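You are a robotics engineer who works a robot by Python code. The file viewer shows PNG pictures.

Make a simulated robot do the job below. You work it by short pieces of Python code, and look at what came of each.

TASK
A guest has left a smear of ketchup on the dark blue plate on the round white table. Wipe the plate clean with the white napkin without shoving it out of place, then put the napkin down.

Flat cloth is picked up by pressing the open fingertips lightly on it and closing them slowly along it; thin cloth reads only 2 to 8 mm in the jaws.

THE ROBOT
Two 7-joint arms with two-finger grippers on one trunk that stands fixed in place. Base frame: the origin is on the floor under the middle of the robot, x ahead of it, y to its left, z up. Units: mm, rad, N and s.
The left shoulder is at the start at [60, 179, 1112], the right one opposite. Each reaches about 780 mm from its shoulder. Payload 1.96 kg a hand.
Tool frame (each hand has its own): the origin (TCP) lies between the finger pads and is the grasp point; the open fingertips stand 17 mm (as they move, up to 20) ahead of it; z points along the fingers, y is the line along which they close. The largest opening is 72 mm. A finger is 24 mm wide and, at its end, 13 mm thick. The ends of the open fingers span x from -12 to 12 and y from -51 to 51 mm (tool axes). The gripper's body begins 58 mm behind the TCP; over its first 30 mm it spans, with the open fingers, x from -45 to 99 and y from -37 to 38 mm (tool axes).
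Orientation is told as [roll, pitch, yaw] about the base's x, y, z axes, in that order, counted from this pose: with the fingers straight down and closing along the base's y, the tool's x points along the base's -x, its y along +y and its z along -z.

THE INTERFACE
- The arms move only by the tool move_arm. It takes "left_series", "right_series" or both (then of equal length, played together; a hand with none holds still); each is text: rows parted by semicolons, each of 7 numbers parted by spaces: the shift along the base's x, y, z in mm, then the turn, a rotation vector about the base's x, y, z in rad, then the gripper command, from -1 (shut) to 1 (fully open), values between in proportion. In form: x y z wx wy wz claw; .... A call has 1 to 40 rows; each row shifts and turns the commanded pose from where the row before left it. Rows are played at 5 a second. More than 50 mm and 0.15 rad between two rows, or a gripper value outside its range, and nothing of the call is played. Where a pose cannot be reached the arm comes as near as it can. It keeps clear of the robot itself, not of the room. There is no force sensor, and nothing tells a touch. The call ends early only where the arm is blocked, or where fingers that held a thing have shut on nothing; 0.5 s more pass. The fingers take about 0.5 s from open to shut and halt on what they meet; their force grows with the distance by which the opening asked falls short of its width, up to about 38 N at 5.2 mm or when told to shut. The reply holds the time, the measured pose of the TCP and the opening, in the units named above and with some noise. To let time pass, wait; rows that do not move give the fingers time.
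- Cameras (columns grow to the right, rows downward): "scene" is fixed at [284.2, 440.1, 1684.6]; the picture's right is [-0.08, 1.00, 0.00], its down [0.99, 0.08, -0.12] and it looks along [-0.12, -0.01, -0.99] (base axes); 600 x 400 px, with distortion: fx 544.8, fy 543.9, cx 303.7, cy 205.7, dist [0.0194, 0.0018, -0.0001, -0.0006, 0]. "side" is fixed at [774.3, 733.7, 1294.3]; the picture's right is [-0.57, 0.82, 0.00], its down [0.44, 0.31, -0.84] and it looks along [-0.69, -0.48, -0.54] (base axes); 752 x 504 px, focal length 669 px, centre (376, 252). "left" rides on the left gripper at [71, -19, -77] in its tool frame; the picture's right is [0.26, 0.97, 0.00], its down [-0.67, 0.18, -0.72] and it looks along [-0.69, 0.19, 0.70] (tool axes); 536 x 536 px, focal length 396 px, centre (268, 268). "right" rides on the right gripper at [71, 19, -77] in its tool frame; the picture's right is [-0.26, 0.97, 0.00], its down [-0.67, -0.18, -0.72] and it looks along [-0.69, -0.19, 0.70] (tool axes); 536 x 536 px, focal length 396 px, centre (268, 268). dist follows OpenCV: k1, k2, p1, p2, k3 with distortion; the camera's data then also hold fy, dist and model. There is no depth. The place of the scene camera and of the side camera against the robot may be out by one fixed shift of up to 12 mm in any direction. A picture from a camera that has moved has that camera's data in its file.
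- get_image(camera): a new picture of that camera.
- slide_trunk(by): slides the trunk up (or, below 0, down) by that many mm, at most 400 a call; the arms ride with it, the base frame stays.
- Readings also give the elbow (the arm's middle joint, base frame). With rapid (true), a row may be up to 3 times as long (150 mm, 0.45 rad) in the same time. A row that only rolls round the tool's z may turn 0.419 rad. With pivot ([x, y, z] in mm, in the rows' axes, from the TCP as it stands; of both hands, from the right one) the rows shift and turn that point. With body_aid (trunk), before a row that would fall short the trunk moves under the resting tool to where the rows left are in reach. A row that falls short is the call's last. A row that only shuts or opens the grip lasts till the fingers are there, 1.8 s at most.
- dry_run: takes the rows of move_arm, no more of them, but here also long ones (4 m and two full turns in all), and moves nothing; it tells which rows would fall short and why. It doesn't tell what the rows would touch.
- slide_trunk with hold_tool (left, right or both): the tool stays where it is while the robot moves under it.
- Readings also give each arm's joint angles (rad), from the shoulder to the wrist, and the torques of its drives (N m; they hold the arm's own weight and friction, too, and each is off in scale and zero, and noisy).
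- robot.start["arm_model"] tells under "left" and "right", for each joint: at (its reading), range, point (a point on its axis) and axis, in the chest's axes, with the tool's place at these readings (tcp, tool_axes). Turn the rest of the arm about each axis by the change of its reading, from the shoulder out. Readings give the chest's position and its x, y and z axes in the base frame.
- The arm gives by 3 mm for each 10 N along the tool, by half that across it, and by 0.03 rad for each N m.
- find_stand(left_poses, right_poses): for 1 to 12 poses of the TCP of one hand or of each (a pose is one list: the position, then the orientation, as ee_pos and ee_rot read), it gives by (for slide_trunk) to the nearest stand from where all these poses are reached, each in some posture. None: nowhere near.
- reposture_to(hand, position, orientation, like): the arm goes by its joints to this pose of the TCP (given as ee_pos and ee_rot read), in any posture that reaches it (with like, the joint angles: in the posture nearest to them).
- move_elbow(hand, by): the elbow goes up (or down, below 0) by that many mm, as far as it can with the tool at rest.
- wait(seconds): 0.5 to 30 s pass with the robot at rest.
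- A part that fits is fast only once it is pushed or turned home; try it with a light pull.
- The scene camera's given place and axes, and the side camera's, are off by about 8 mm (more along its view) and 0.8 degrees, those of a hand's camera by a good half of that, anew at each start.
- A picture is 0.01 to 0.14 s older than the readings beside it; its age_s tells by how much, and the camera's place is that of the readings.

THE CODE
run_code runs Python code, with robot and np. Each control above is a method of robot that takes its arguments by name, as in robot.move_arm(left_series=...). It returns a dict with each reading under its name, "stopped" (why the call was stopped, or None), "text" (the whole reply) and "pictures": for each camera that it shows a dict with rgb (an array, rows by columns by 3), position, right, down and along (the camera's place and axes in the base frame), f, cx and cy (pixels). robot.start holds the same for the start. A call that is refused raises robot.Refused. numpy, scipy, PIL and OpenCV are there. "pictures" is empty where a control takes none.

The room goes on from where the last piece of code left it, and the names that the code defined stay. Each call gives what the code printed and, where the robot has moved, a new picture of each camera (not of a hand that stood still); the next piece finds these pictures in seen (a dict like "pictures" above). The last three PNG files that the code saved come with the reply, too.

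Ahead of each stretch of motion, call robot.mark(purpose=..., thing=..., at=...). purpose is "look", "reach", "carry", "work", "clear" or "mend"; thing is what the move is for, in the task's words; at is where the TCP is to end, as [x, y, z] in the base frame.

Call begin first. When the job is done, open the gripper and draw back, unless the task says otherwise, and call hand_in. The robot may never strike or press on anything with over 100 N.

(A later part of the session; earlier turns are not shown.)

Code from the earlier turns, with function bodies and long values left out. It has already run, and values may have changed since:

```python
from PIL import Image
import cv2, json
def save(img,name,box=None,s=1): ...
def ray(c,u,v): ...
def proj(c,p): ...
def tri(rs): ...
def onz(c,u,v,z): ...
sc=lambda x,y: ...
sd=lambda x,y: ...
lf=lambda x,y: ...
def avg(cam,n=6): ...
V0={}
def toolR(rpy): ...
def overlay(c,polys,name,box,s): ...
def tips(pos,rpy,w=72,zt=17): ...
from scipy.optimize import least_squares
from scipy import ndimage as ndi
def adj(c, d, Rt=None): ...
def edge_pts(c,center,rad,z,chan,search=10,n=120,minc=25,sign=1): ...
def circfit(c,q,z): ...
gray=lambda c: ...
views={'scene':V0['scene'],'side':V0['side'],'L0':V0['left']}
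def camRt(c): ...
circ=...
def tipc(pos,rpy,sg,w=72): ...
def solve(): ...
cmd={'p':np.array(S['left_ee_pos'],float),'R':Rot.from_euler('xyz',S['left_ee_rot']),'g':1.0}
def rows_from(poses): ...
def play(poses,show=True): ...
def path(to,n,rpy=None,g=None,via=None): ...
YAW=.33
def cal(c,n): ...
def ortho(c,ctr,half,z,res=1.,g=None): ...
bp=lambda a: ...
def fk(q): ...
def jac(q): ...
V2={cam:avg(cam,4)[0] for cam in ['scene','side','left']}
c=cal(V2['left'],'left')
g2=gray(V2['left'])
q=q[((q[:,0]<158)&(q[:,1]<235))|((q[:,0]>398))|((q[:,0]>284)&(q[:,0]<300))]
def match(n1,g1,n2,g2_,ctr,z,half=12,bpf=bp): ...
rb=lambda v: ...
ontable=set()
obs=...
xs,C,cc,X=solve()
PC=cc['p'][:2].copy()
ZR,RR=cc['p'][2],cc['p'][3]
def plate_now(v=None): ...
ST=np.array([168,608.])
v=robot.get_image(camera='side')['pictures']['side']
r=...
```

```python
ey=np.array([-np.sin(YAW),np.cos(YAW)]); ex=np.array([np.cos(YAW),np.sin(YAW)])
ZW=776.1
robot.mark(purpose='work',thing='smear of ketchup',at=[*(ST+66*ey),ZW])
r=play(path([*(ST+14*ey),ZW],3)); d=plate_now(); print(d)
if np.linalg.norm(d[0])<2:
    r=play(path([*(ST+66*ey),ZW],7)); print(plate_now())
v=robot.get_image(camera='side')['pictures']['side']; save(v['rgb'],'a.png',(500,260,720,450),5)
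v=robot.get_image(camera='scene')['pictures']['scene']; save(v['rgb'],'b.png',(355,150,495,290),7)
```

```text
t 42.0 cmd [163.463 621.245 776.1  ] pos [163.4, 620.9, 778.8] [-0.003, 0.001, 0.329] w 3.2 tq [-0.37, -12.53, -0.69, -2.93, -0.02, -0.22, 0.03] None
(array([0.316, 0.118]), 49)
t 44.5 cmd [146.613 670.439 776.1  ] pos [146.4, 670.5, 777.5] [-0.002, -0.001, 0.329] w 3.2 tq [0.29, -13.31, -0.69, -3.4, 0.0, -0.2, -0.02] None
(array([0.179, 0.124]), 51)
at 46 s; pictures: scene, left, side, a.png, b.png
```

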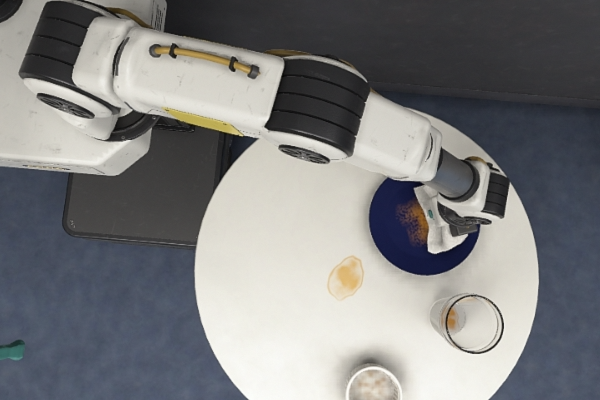

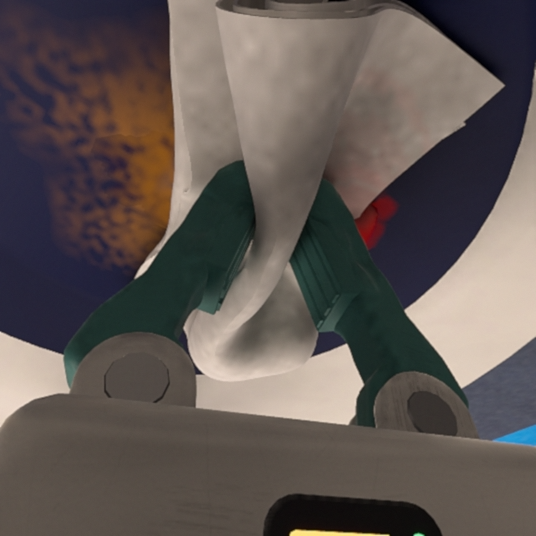

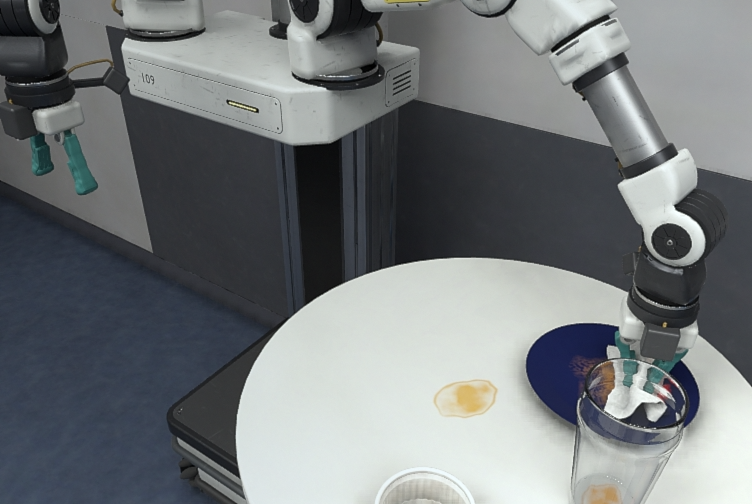

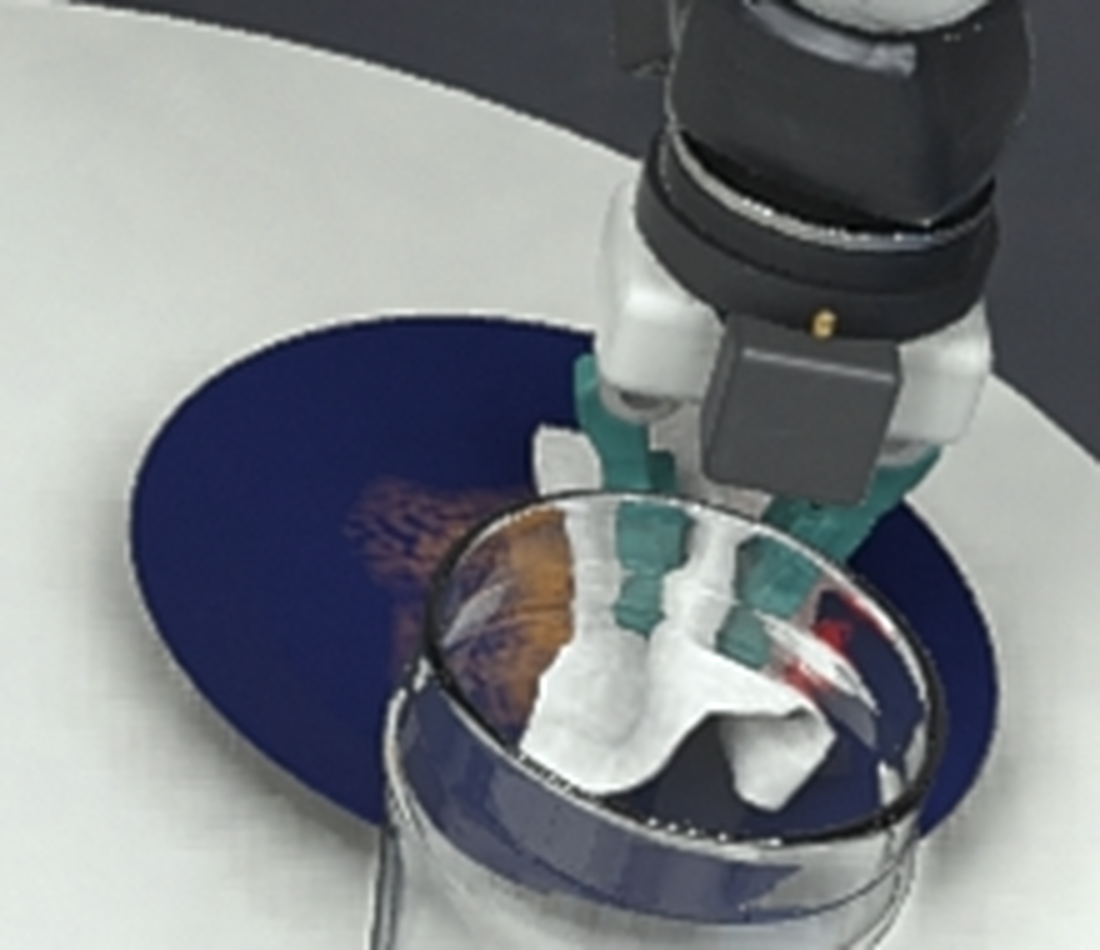

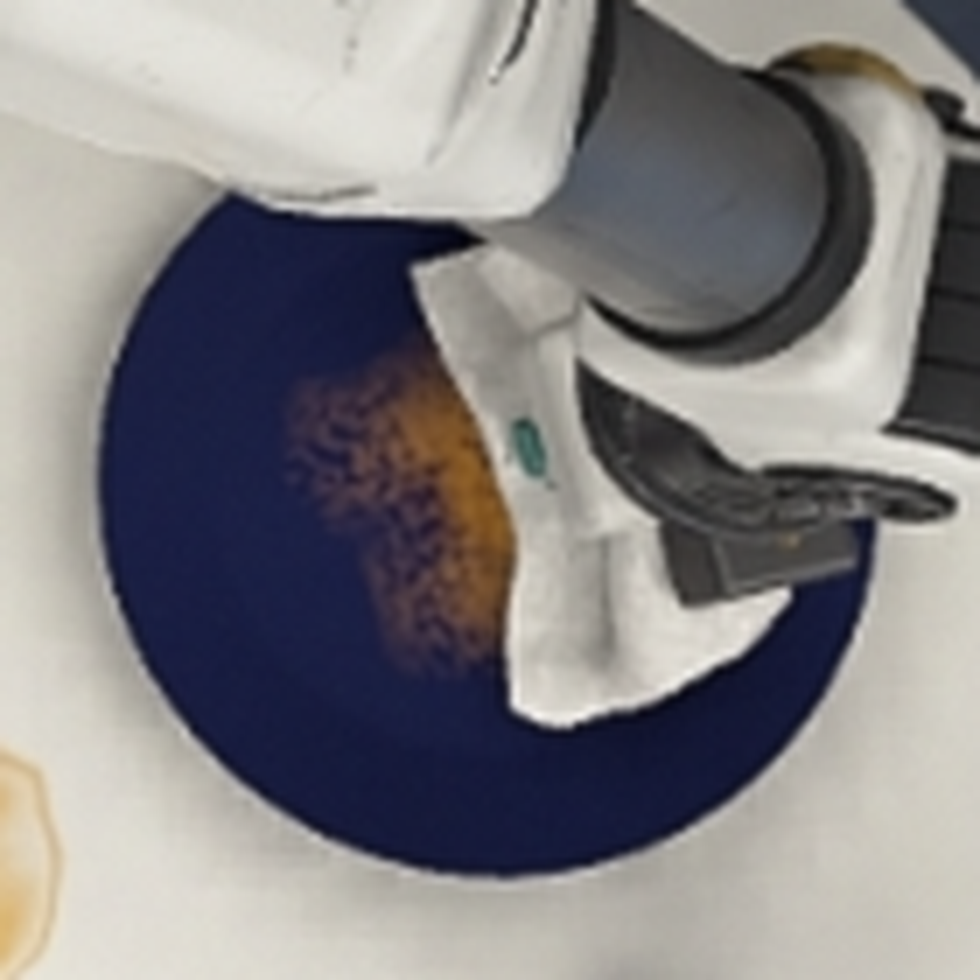

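```python
V3={cam:avg(cam,4)[0] for cam in ['scene','left']}
save(V3['left']['rgb'],'a.png',(290,60,530,300),4)
c=cal(V3['left'],'left')
for u in [(384,195),(397,205),(372,249),(360,222),(378,220)]:
    p=onz(c,*u,756.5)[:2]; print(u,p,(p-PC)@ex,(p-PC)@ey,'from tcp',(p-cmd['p'][:2])@ex,(p-cmd['p'][:2])@ey)
Image.fromarray(np.hstack([ortho(k,PC,100,756,.4) for k in [C['scene'],cal(V3['scene'],'scene'),c]])).save('b.png')
```

```text
(384, 195) [125.05  696.995] -13.67552653692688 65.64958206809764 from tcp -11.79426432823522 32.11104391737331
(397, 205) [125.412 703.043] -11.373332632760727 71.2541037569167 from tcp -9.492070424069066 37.71556560619237
(372, 249) [143.003 709.94 ] 7.503589164761275 72.07775481152973 from tcp 9.384851373452934 38.539216660805394
(360, 222) [136.708 698.294] -2.225200642556143 63.10047513335257 from tcp -0.34393843386448547 29.561936982628232
(378, 220) [132.89  702.473] -4.483964014211171 68.29124160612994 from tcp -2.6027018055195157 34.752703455405616
at 46 s; pictures: a.png, b.png
```

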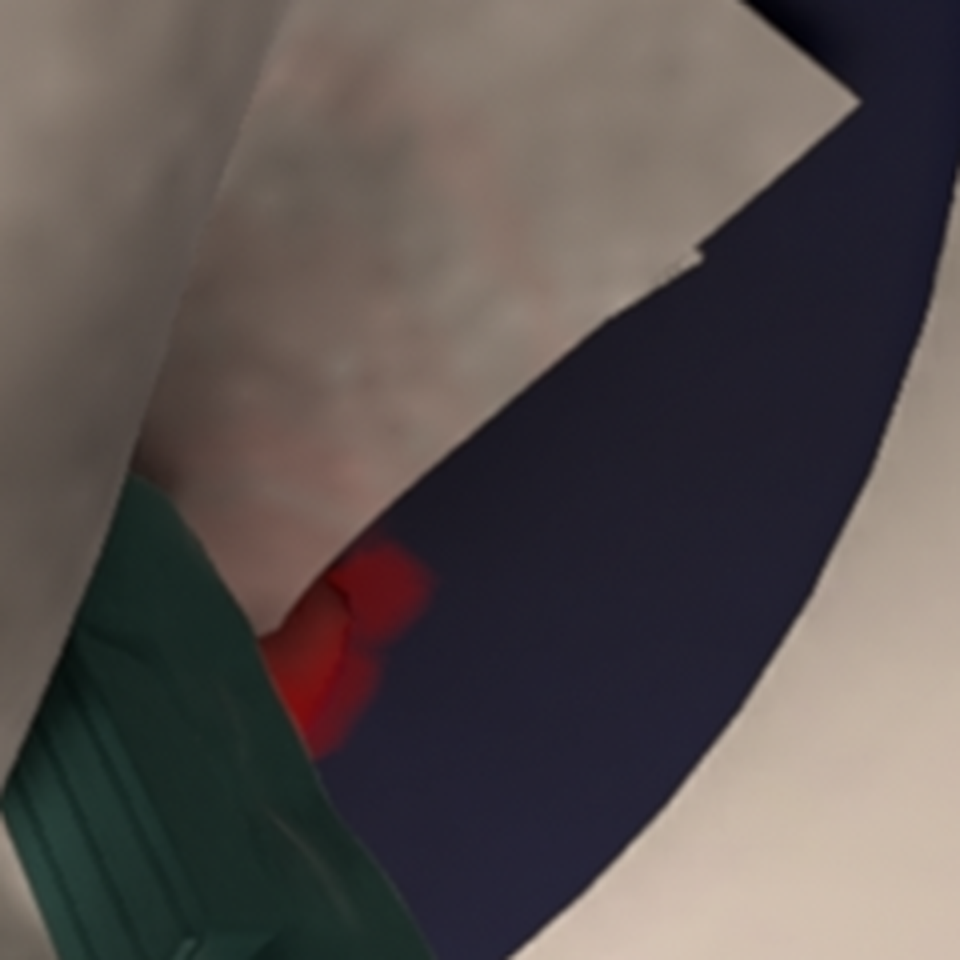

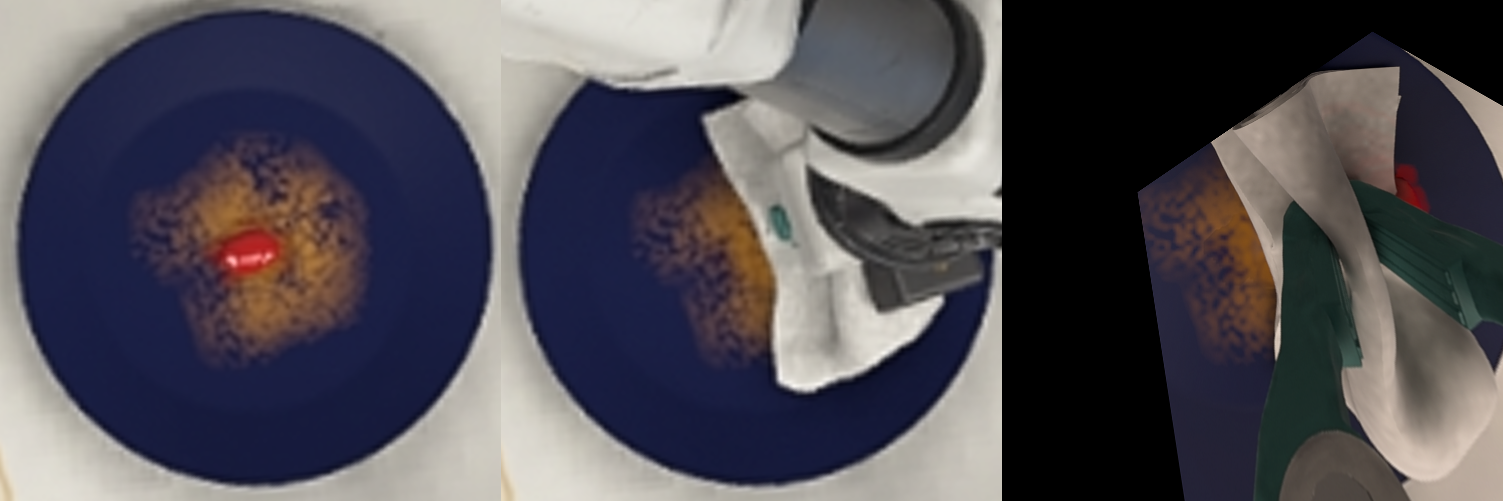

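```python
def PP(a,b,z): return [*(PC+a*ex+b*ey),z]
robot.mark(purpose='work',thing='smear of ketchup',at=PP(-3,70,781))
r=play(path(PP(-3,70,788),11,via=[PP(-2,28,825),PP(-3,72,845)])); b2=r['left_joint torques'][1]
for z in [784.5,782.8,781.6,780.5,779.5]:
    r=play(path(PP(-3,70,z),1))
    if r['left_joint torques'][1]-b2>.7 or r['left_ee_pos'][2]-z>2.5: break
print(plate_now())
```

```text
t 48.4 cmd [133.74 704.57 788.  ] pos [132.6, 702.8, 788.9] [-0.003, 0.001, 0.329] w 3.2 tq [-0.12, -15.21, -0.53, -4.48, 0.04, -0.16, 0.0] None
t 49.4 cmd [133.74 704.57 784.5 ] pos [133.6, 703.0, 786.7] [-0.002, 0.001, 0.329] w 3.2 tq [0.19, -15.21, -0.72, -4.44, -0.03, -0.16, 0.0] None
t 50.2 cmd [133.74 704.57 782.8 ] pos [131.8, 703.2, 784.0] [-0.002, 0.001, 0.329] w 3.2 tq [0.08, -14.75, -0.77, -4.14, -0.08, -0.27, 0.0] None
t 50.9 cmd [133.74 704.57 781.6 ] pos [131.7, 703.2, 783.8] [-0.002, -0.001, 0.329] w 3.2 tq [0.19, -14.1, -0.56, -3.84, -0.03, -0.2, -0.02] None
(array([-2.161,  0.352]), 39)
at 52 s; pictures: scene, left, side
```

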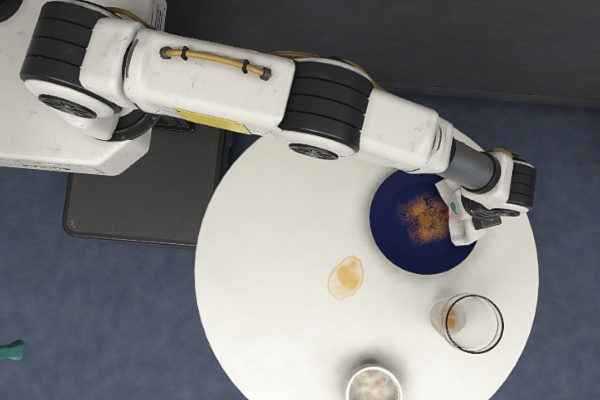

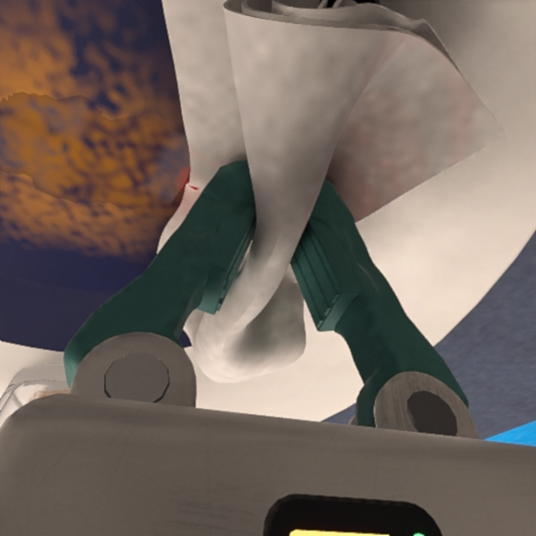

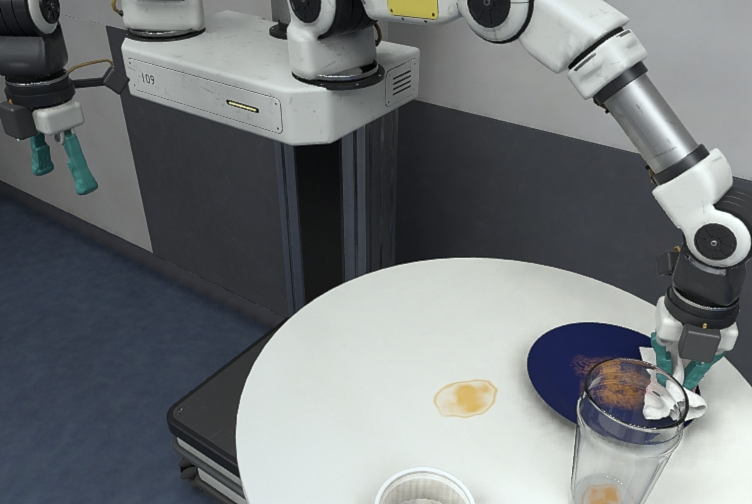

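```python
def zsurf(a,b,z0=None): return (z0 or ZW)+.29*max(0,np.hypot(a,b)-51)
ps=[]
for i in range(1,12):
    s=.5-.5*np.cos(np.pi*i/11); a,b=-3+3*s,70-66*s
    ps.append((PP(a,b,zsurf(a,b,775.9)),cmd['R'],-1))
robot.mark(purpose='work',thing='smear of ketchup',at=ps[-1][0])
r=play(ps); print(plate_now())
v=robot.get_image(camera='left')['pictures']['left']; save(v['rgb'],'a.png',(0,0,536,400),2.4)
v=robot.get_image(camera='scene')['pictures']['scene']; save(v['rgb'],'b.png',(355,150,495,290),7)
```

```text
t 55.3 cmd [157.965 643.104 775.9  ] pos [158.0, 644.0, 778.8] [0.001, 0.0, 0.33] w 3.2 tq [-0.91, -11.9, -0.02, -2.48, 0.12, 0.19, 0.03] None
(array([-0.785, -3.897]), 51)
at 58 s; pictures: scene, left, side, a.png, b.png
```

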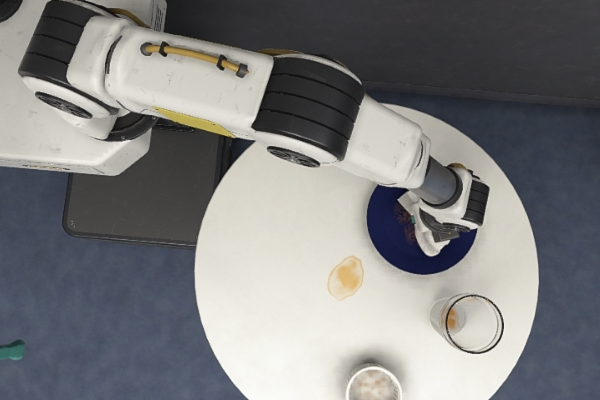

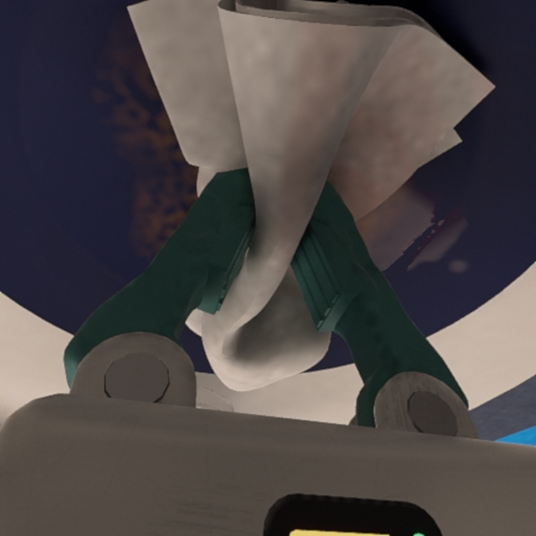

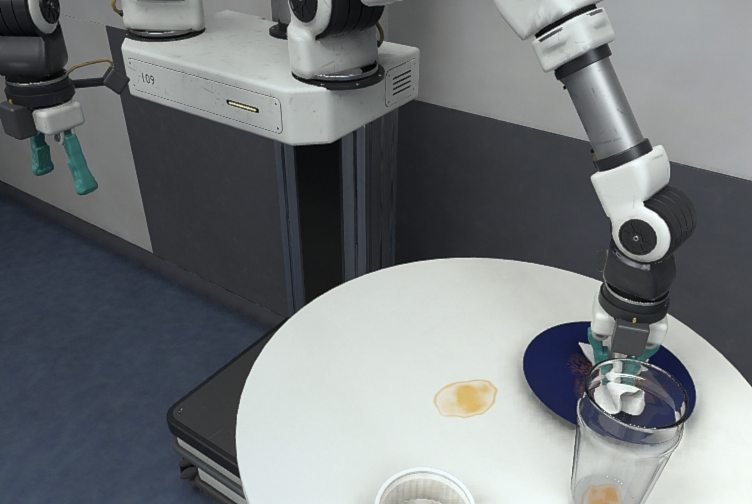

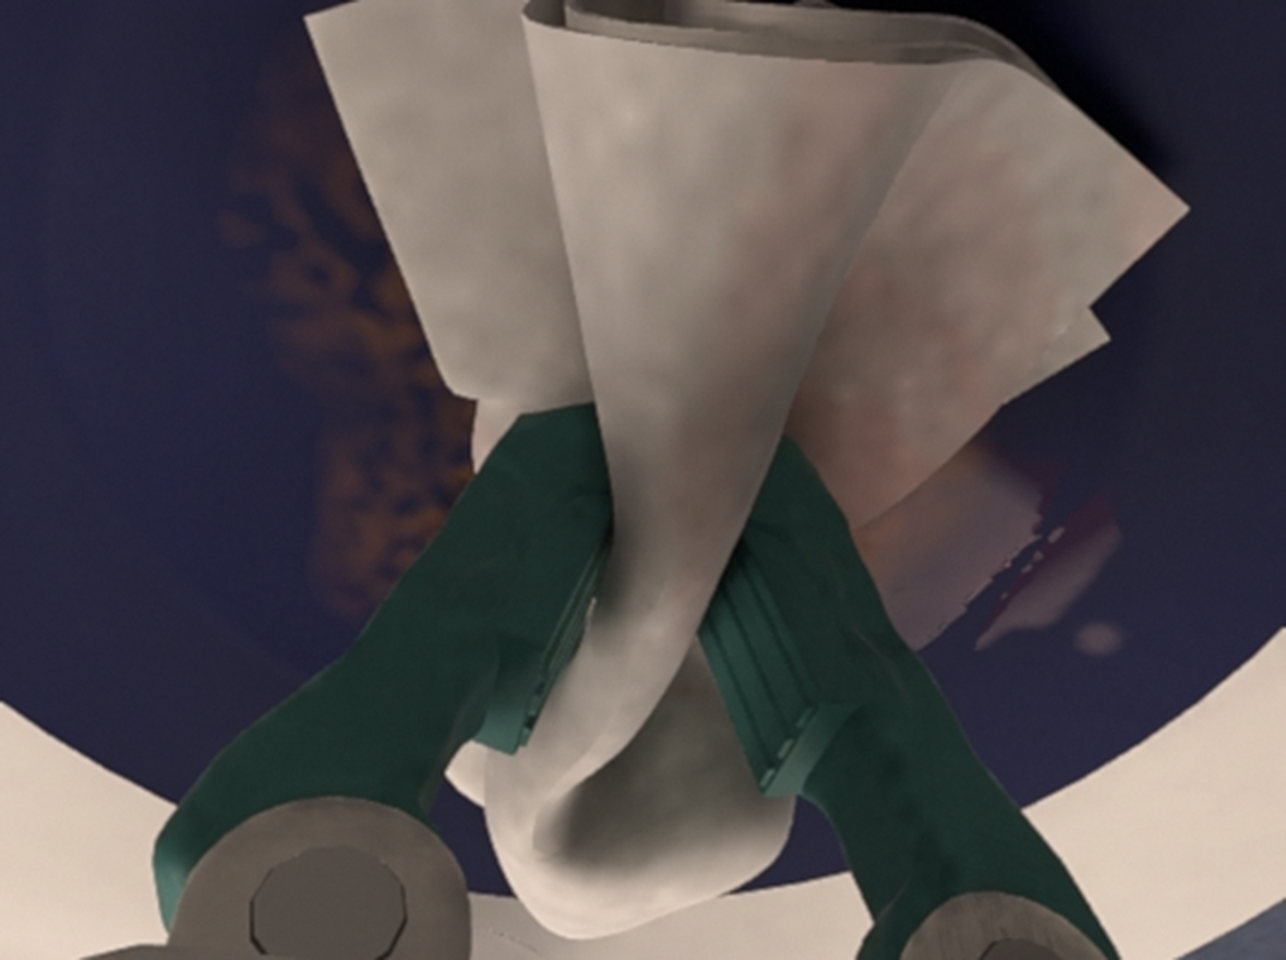

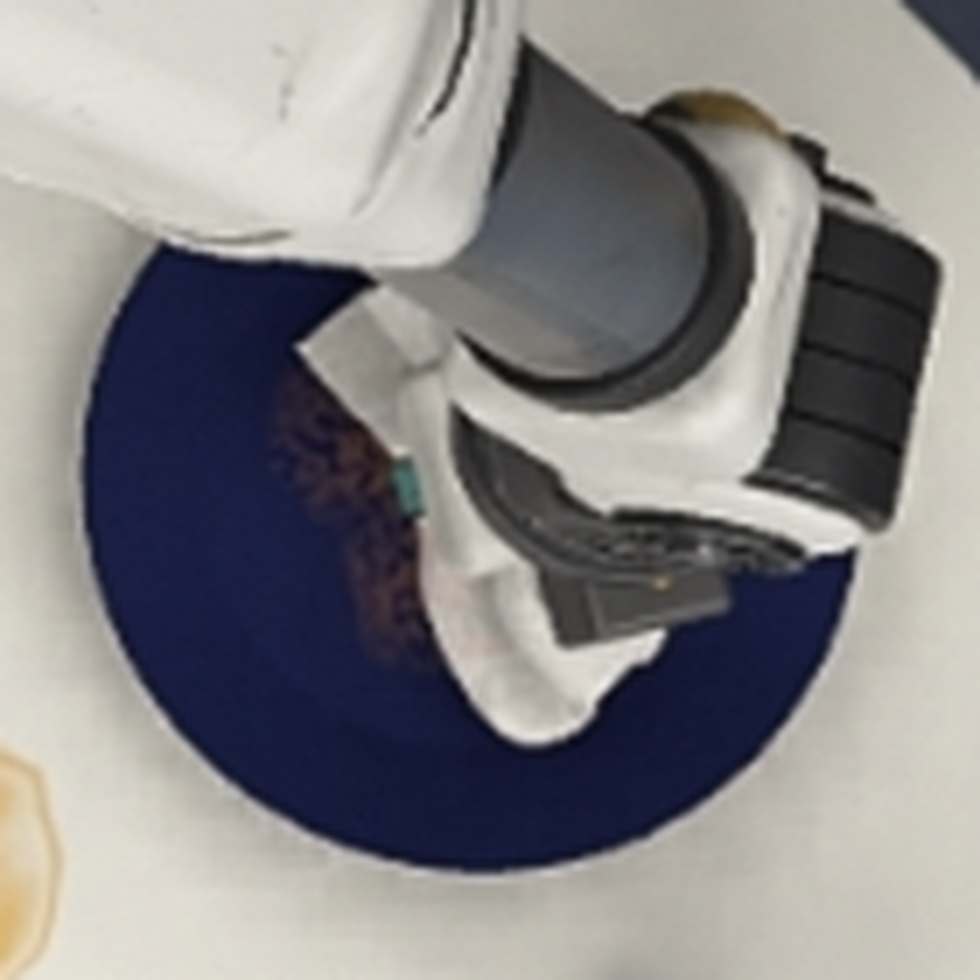

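```python
V4={cam:avg(cam,4)[0] for cam in ['scene','left']}
c=cal(V4['left'],'left')
def plate_scene(v):
    c=cal(v,'scene'); q=edge_pts(c,PC,RR,ZR,gray(v),n=90,search=9,minc=35)
    Xq=np.array([onz(c,*u,ZR)[:2] for u in q]); f=lambda p:np.linalg.norm(Xq-p,axis=1)-RR
    s=least_squares(f,PC,loss='cauchy',f_scale=.7); return s.x-PC,int((abs(f(s.x))<1).sum())
print(plate_scene(V0['scene']),plate_scene(V4['scene']))
P2=PC+plate_scene(V4['scene'])[0]
for u,z in [((458,266),761),((464,220),758),((408,268),757),((440,195),756),((410,188),756),((383,268),756),((360,228),756)]:
    p=onz(c,*u,z)[:2]; print(u,p,round((p-P2)@ex,1),round((p-P2)@ey,1))
im=np.hstack([ortho(k,P2,100,756,.3) for k in [cal(V4['scene'],'scene'),c]])
Image.fromarray(np.clip(im.astype(float)*2,0,255).astype(np.uint8)).save('b.png')
```

```text
(array([-0.082, -0.138]), 81) (array([-0.981, -3.943]), 53)
(458, 266) [140.826 708.325] 7.1 74.7
(464, 220) [128.235 695.98 ] -8.8 67.1
(408, 268) [153.177 699.037] 15.8 61.9
(440, 195) [126.924 683.73 ] -14.0 55.9
(410, 188) [130.306 674.303] -13.9 45.9
(383, 268) [158.737 692.616] 19.0 54.0
(360, 228) [149.824 672.801] 4.1 38.1
at 61 s; pictures: b.png
```

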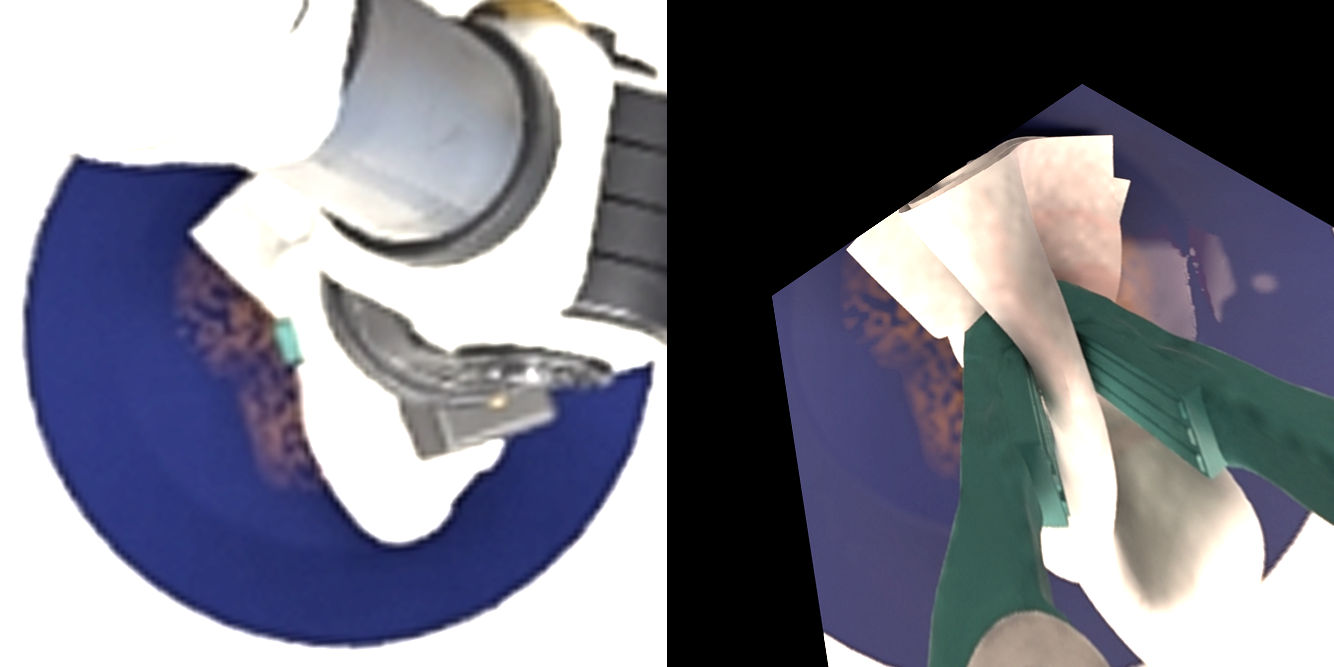

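```python
from scipy.interpolate import CubicSpline
def wipe(way,speed,z0,ctr,slope=.31,r0=50):
    d=cmd['p'][:2]-ctr; W=np.array([[d@ex,d@ey]]+way,float)
    t=np.r_[0,np.cumsum(np.linalg.norm(np.diff(W,axis=0),axis=1))]; sp=CubicSpline(t,W,bc_type='natural')
    n=int(np.ceil(t[-1]/speed*5))+1; w=np.ones(n); w[0]=w[-1]=.5; s=np.cumsum(w)/w.sum()*t[-1]
    out=[]
    for a,b in sp(s):
        out.append(([*(ctr+a*ex+b*ey),z0+slope*max(0,np.hypot(a,b)-r0)],cmd['R'],-1))
    return out
def look():
    v=robot.get_image(camera='left')['pictures']['left']; s=robot.get_image(camera='scene')['pictures']['scene']
    save(np.clip(v['rgb']*1.5,0,255).astype(np.uint8),'a.png',(0,0,536,400),2.2); save(np.clip(s['rgb']*1.5,0,255).astype(np.uint8),'b.png',(355,150,495,290),6)
    d=plate_scene(s); print('plate shift',d); return PC+d[0]
ps=wipe([(14,20),(22,38),(17,55),(0,62),(-18,57)],55,776.5,P2)
robot.mark(purpose='work',thing='smear of ketchup',at=ps[-1][0])
r=play(ps); P2=look()
```

```text
t 63.1 cmd [122.78  683.468 779.53 ] pos [122.0, 681.5, 779.8] [-0.004, -0.001, 0.329] w 3.2 tq [0.15, -13.87, -0.95, -4.3, -0.07, 0.11, 0.02] None
plate shift (array([-2.167, -1.945]), 63)
at 64 s; pictures: scene, left, side, a.png, b.png
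```

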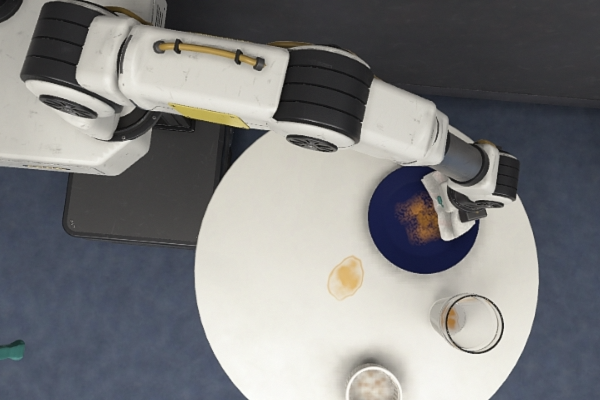

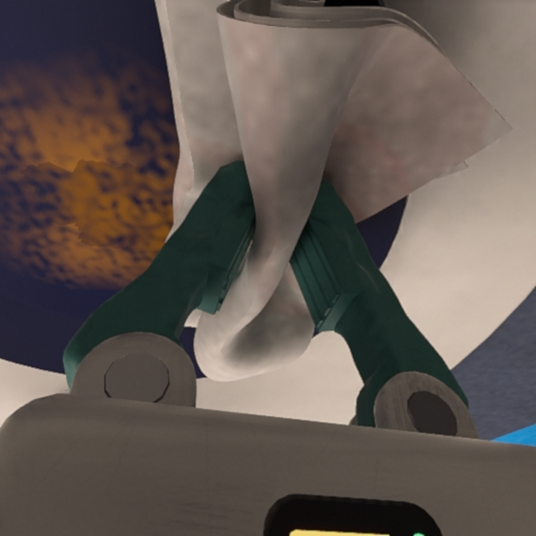

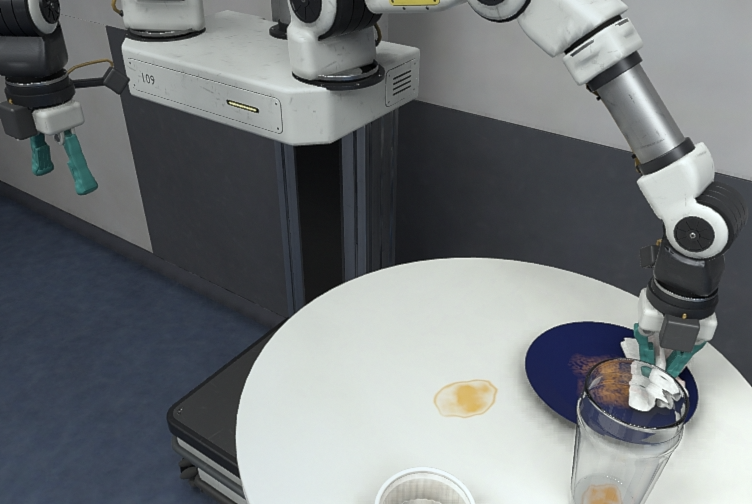

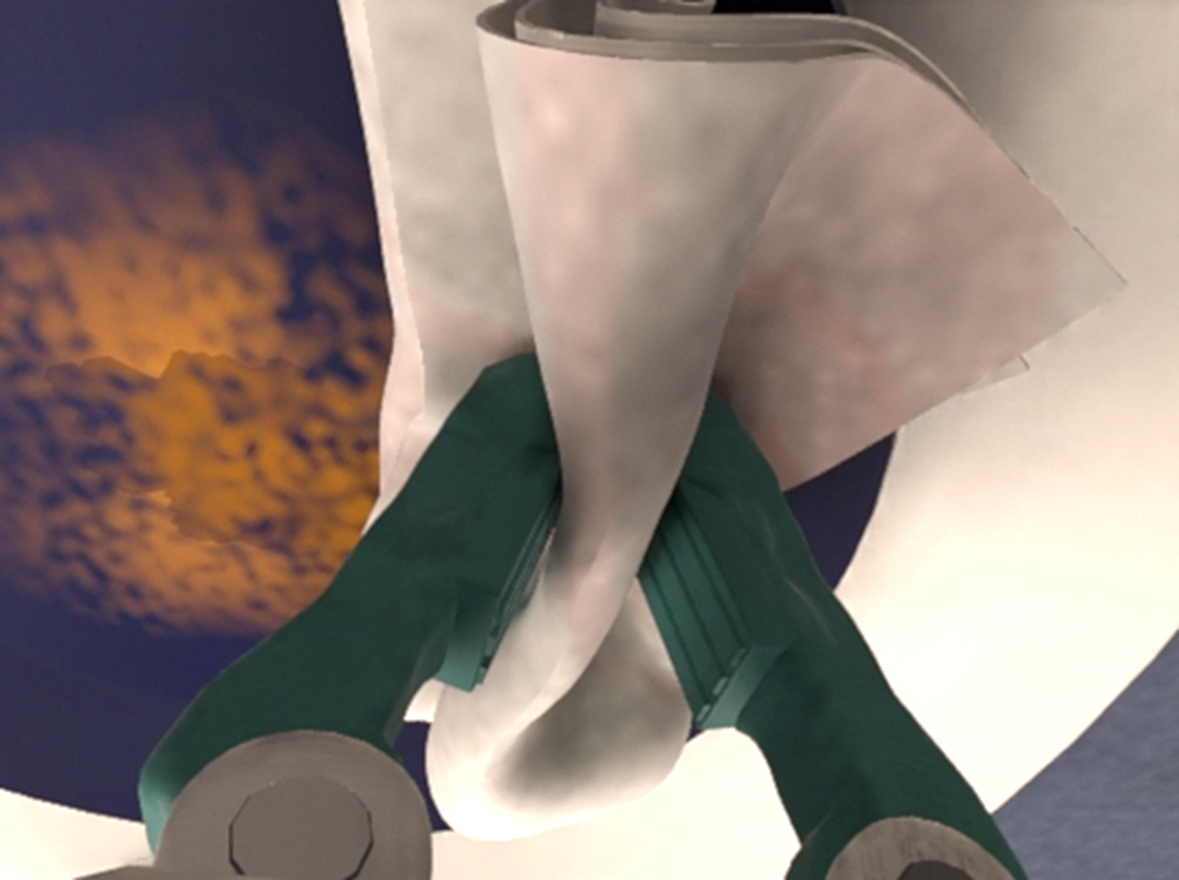

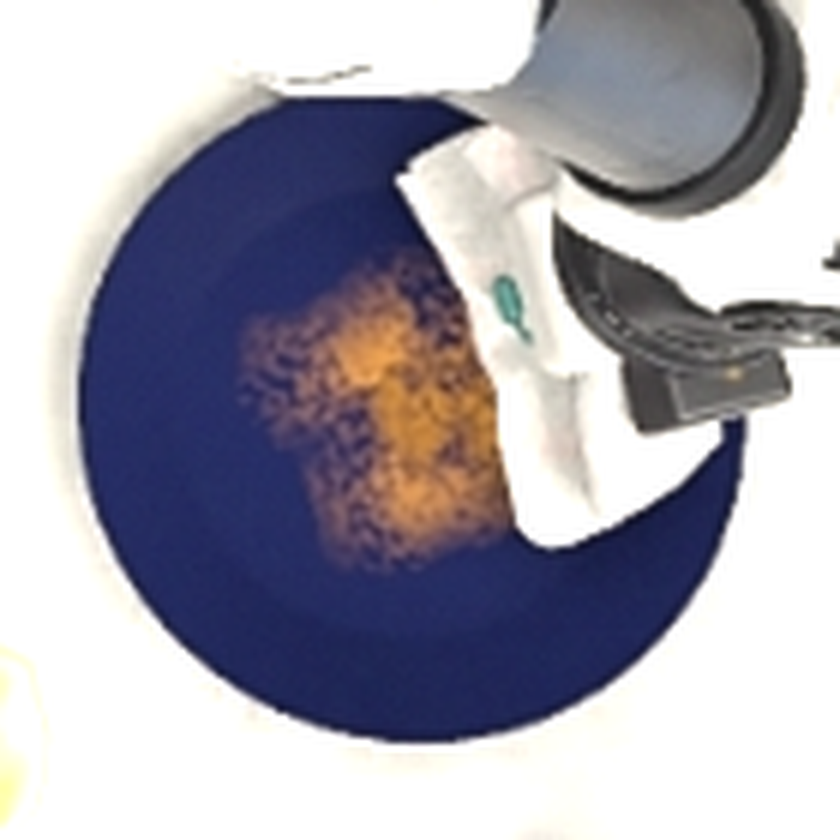

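```python
ps=wipe([(-33,33),(-37,0),(-26,-26),(0,-36),(26,-26)],65,776.4,P2)
robot.mark(purpose='work',thing='dark blue plate',at=ps[-1][0])
r=play(ps); P2=look()
```

```text
t 68.5 cmd [190.116 621.203 776.4  ] pos [188.7, 620.2, 778.7] [-0.002, 0.0, 0.329] w 3.2 tq [-0.41, -11.77, -0.06, -2.9, 0.13, -0.27, 0.0] None
plate shift (array([-2.16 , -1.915]), 63)
at 70 s; pictures: scene, left, side, a.png, b.png
```

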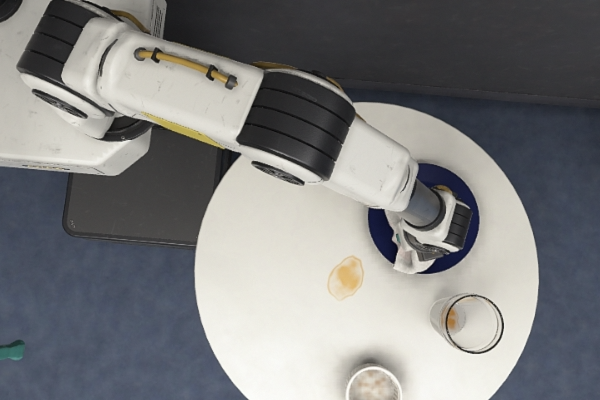

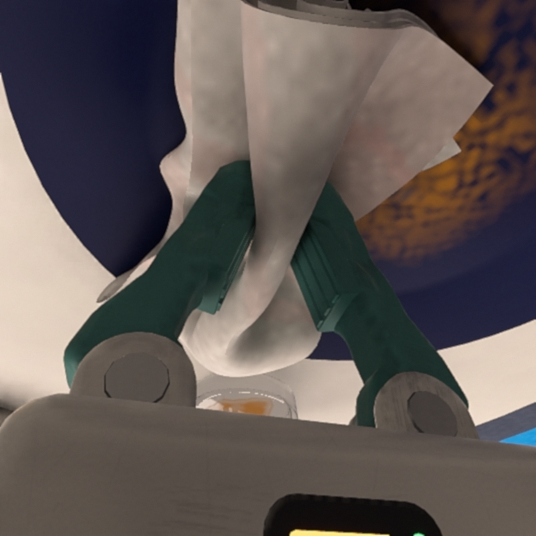

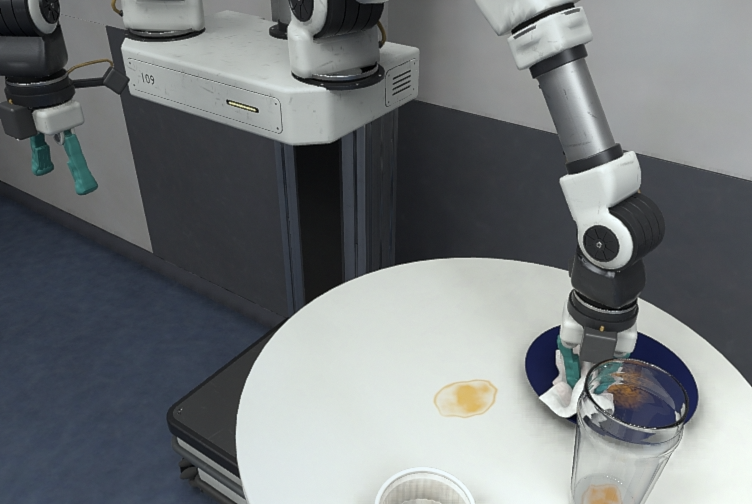

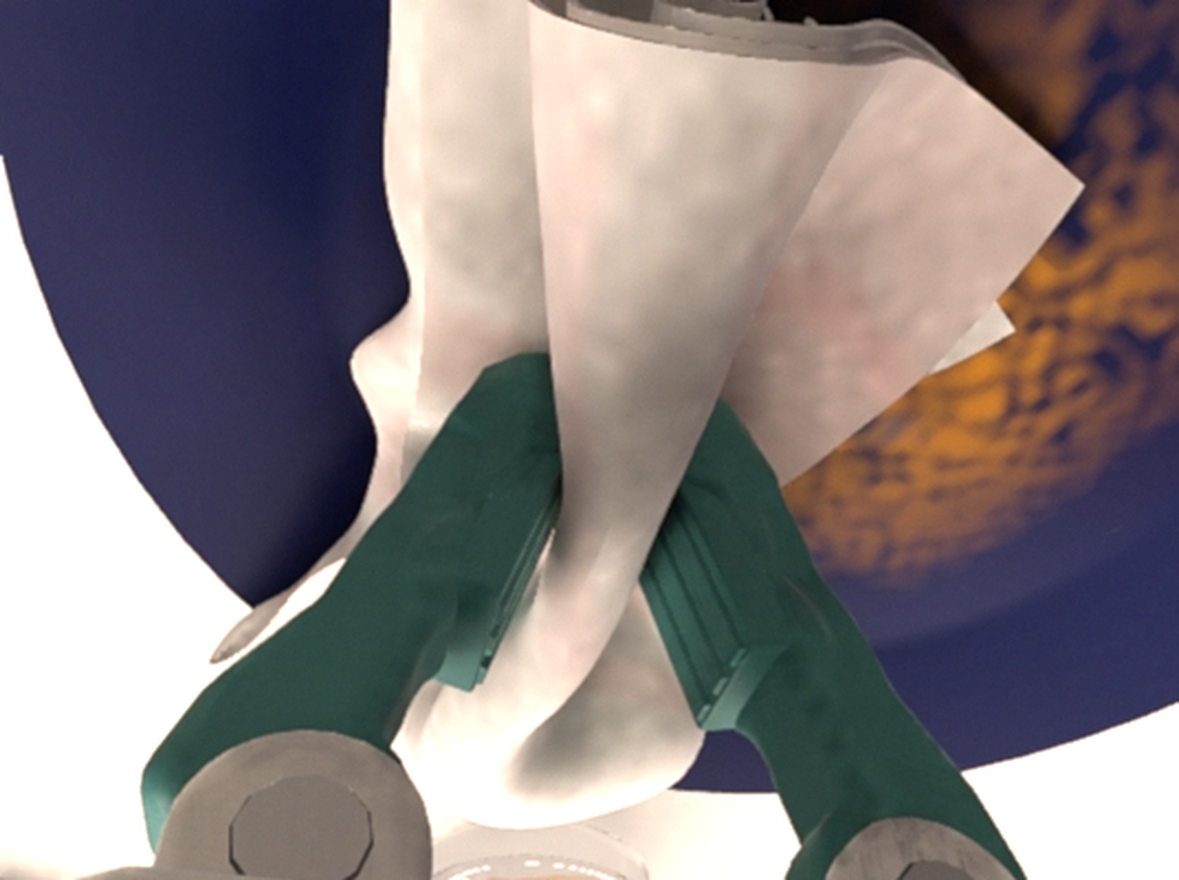

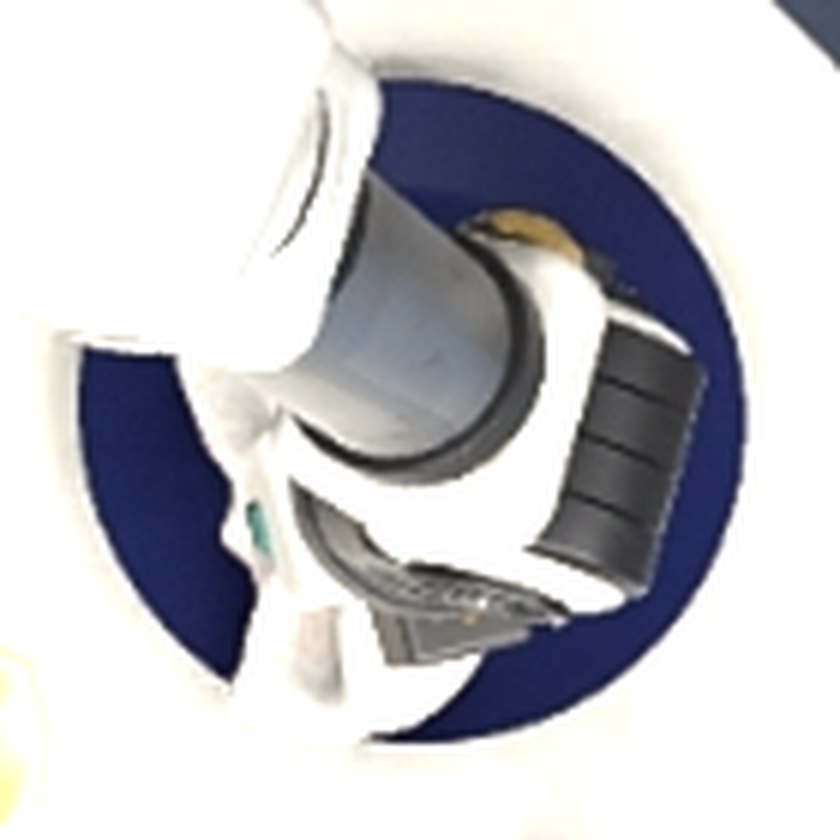

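```python
ps=wipe([(36,0),(32,28),(16,47),(-4,51),(-17,38),(-18,15),(-16,-10),(0,-19),(15,-8),(17,15),(13,38),(2,48),(-3,32),(0,6)],65,776.4,P2)
print(len(ps))
robot.mark(purpose='work',thing='smear of ketchup',at=ps[-1][0])
r=play(ps); P2=look()
```

```text
25
t 75.8 cmd [155.157 643.081 776.4  ] pos [154.0, 641.5, 779.0] [0.004, 0.0, 0.331] w 3.2 tq [-0.26, -11.21, 0.23, -2.76, 0.18, 0.28, -0.03] None
plate shift (array([-2.186, -1.821]), 54)
at 76 s; pictures: scene, left, side, a.png, b.png
```

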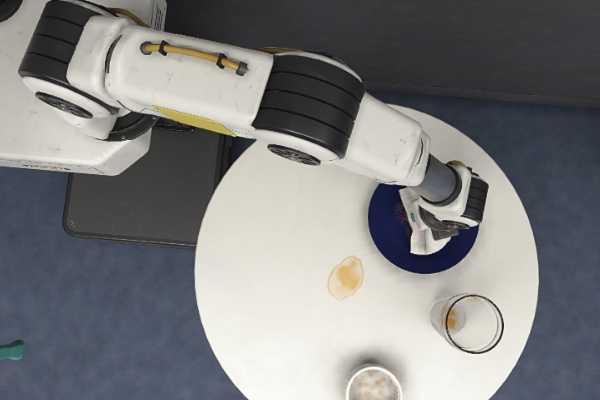

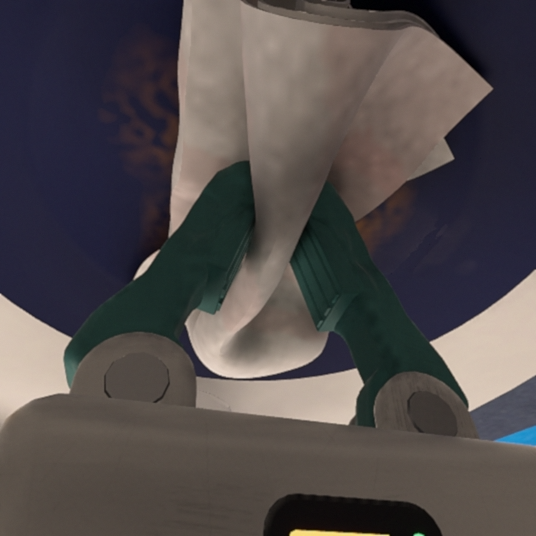

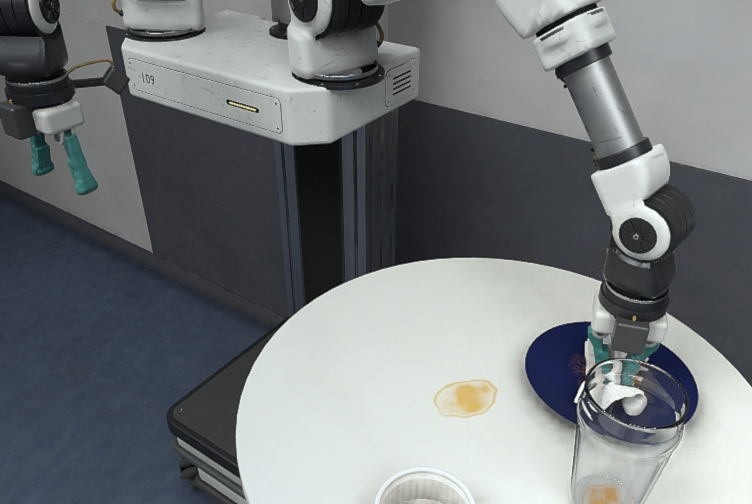

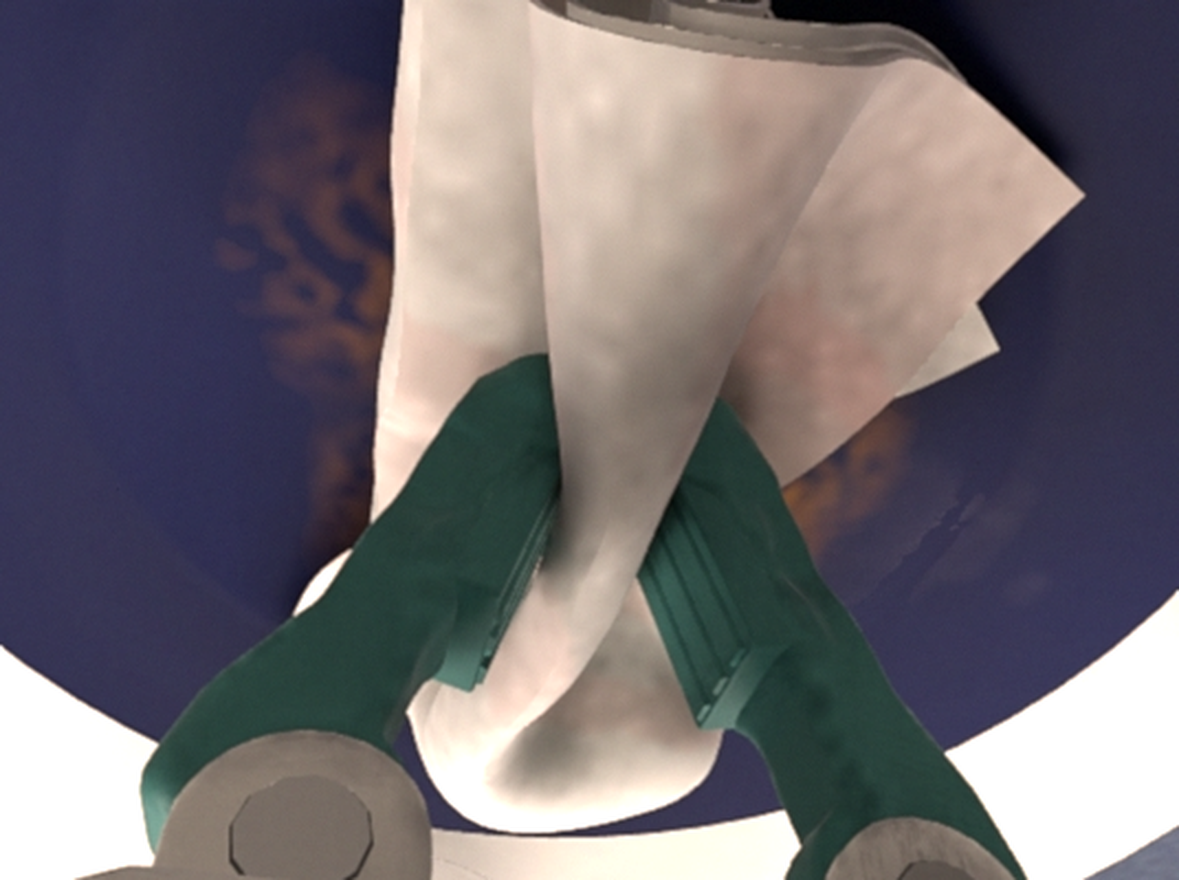

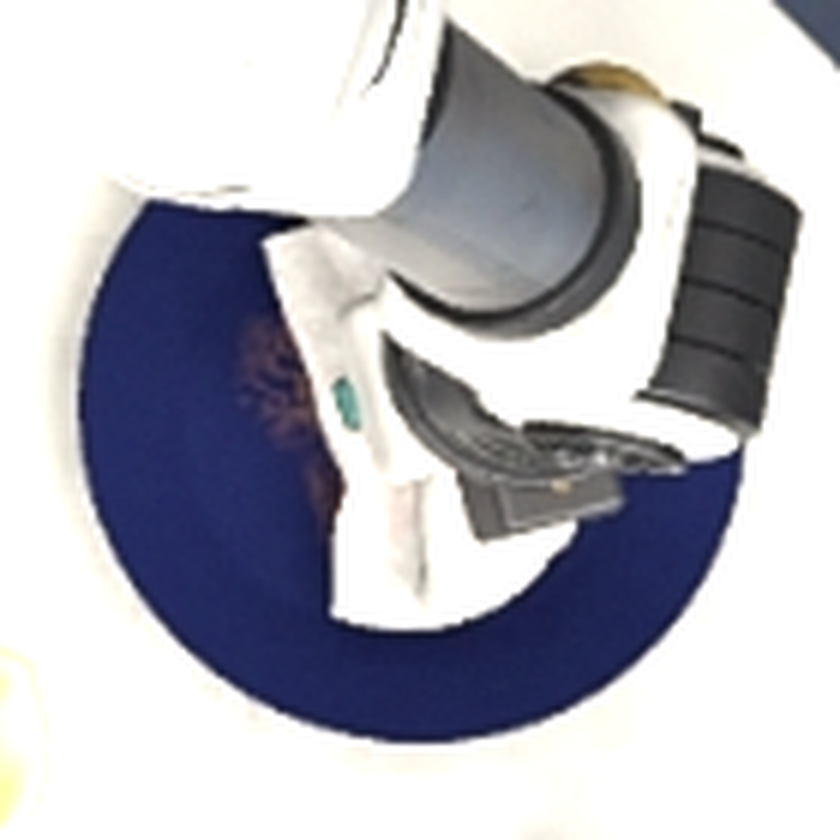

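```python
robot.mark(purpose='carry',thing='white napkin',at=[168,612,835])
r=play(path([168,612,835],6,via=[[157,636,825]]))
V5={cam:avg(cam,5)[0] for cam in ['scene','side','left']}
print(plate_scene(V5['scene']),plate_now(V5['side']))
a=ortho(cal(V2['left'],'left'),PC+[0,30],65,755.8,.2); b=ortho(cal(V5['left'],'left'),P2+[0,30],65,755.8,.2)
Image.fromarray(np.clip(np.hstack([a,b])*1.7,0,255).astype(np.uint8)).save('a.png')
save(V5['side']['rgb'],'b.png',(500,230,740,450),4.5)
```

```text
t 77.7 cmd [168. 612. 835.] pos [168.9, 611.0, 835.1] [-0.003, 0.0, 0.33] w 3.2 tq [-0.47, -12.67, -0.57, -4.22, 0.01, 0.06, 0.03] None
(array([-2.205, -1.805]), 60) (array([-1.921, -1.73 ]), 56)
at 78 s; pictures: scene, left, side, a.png, b.png
```

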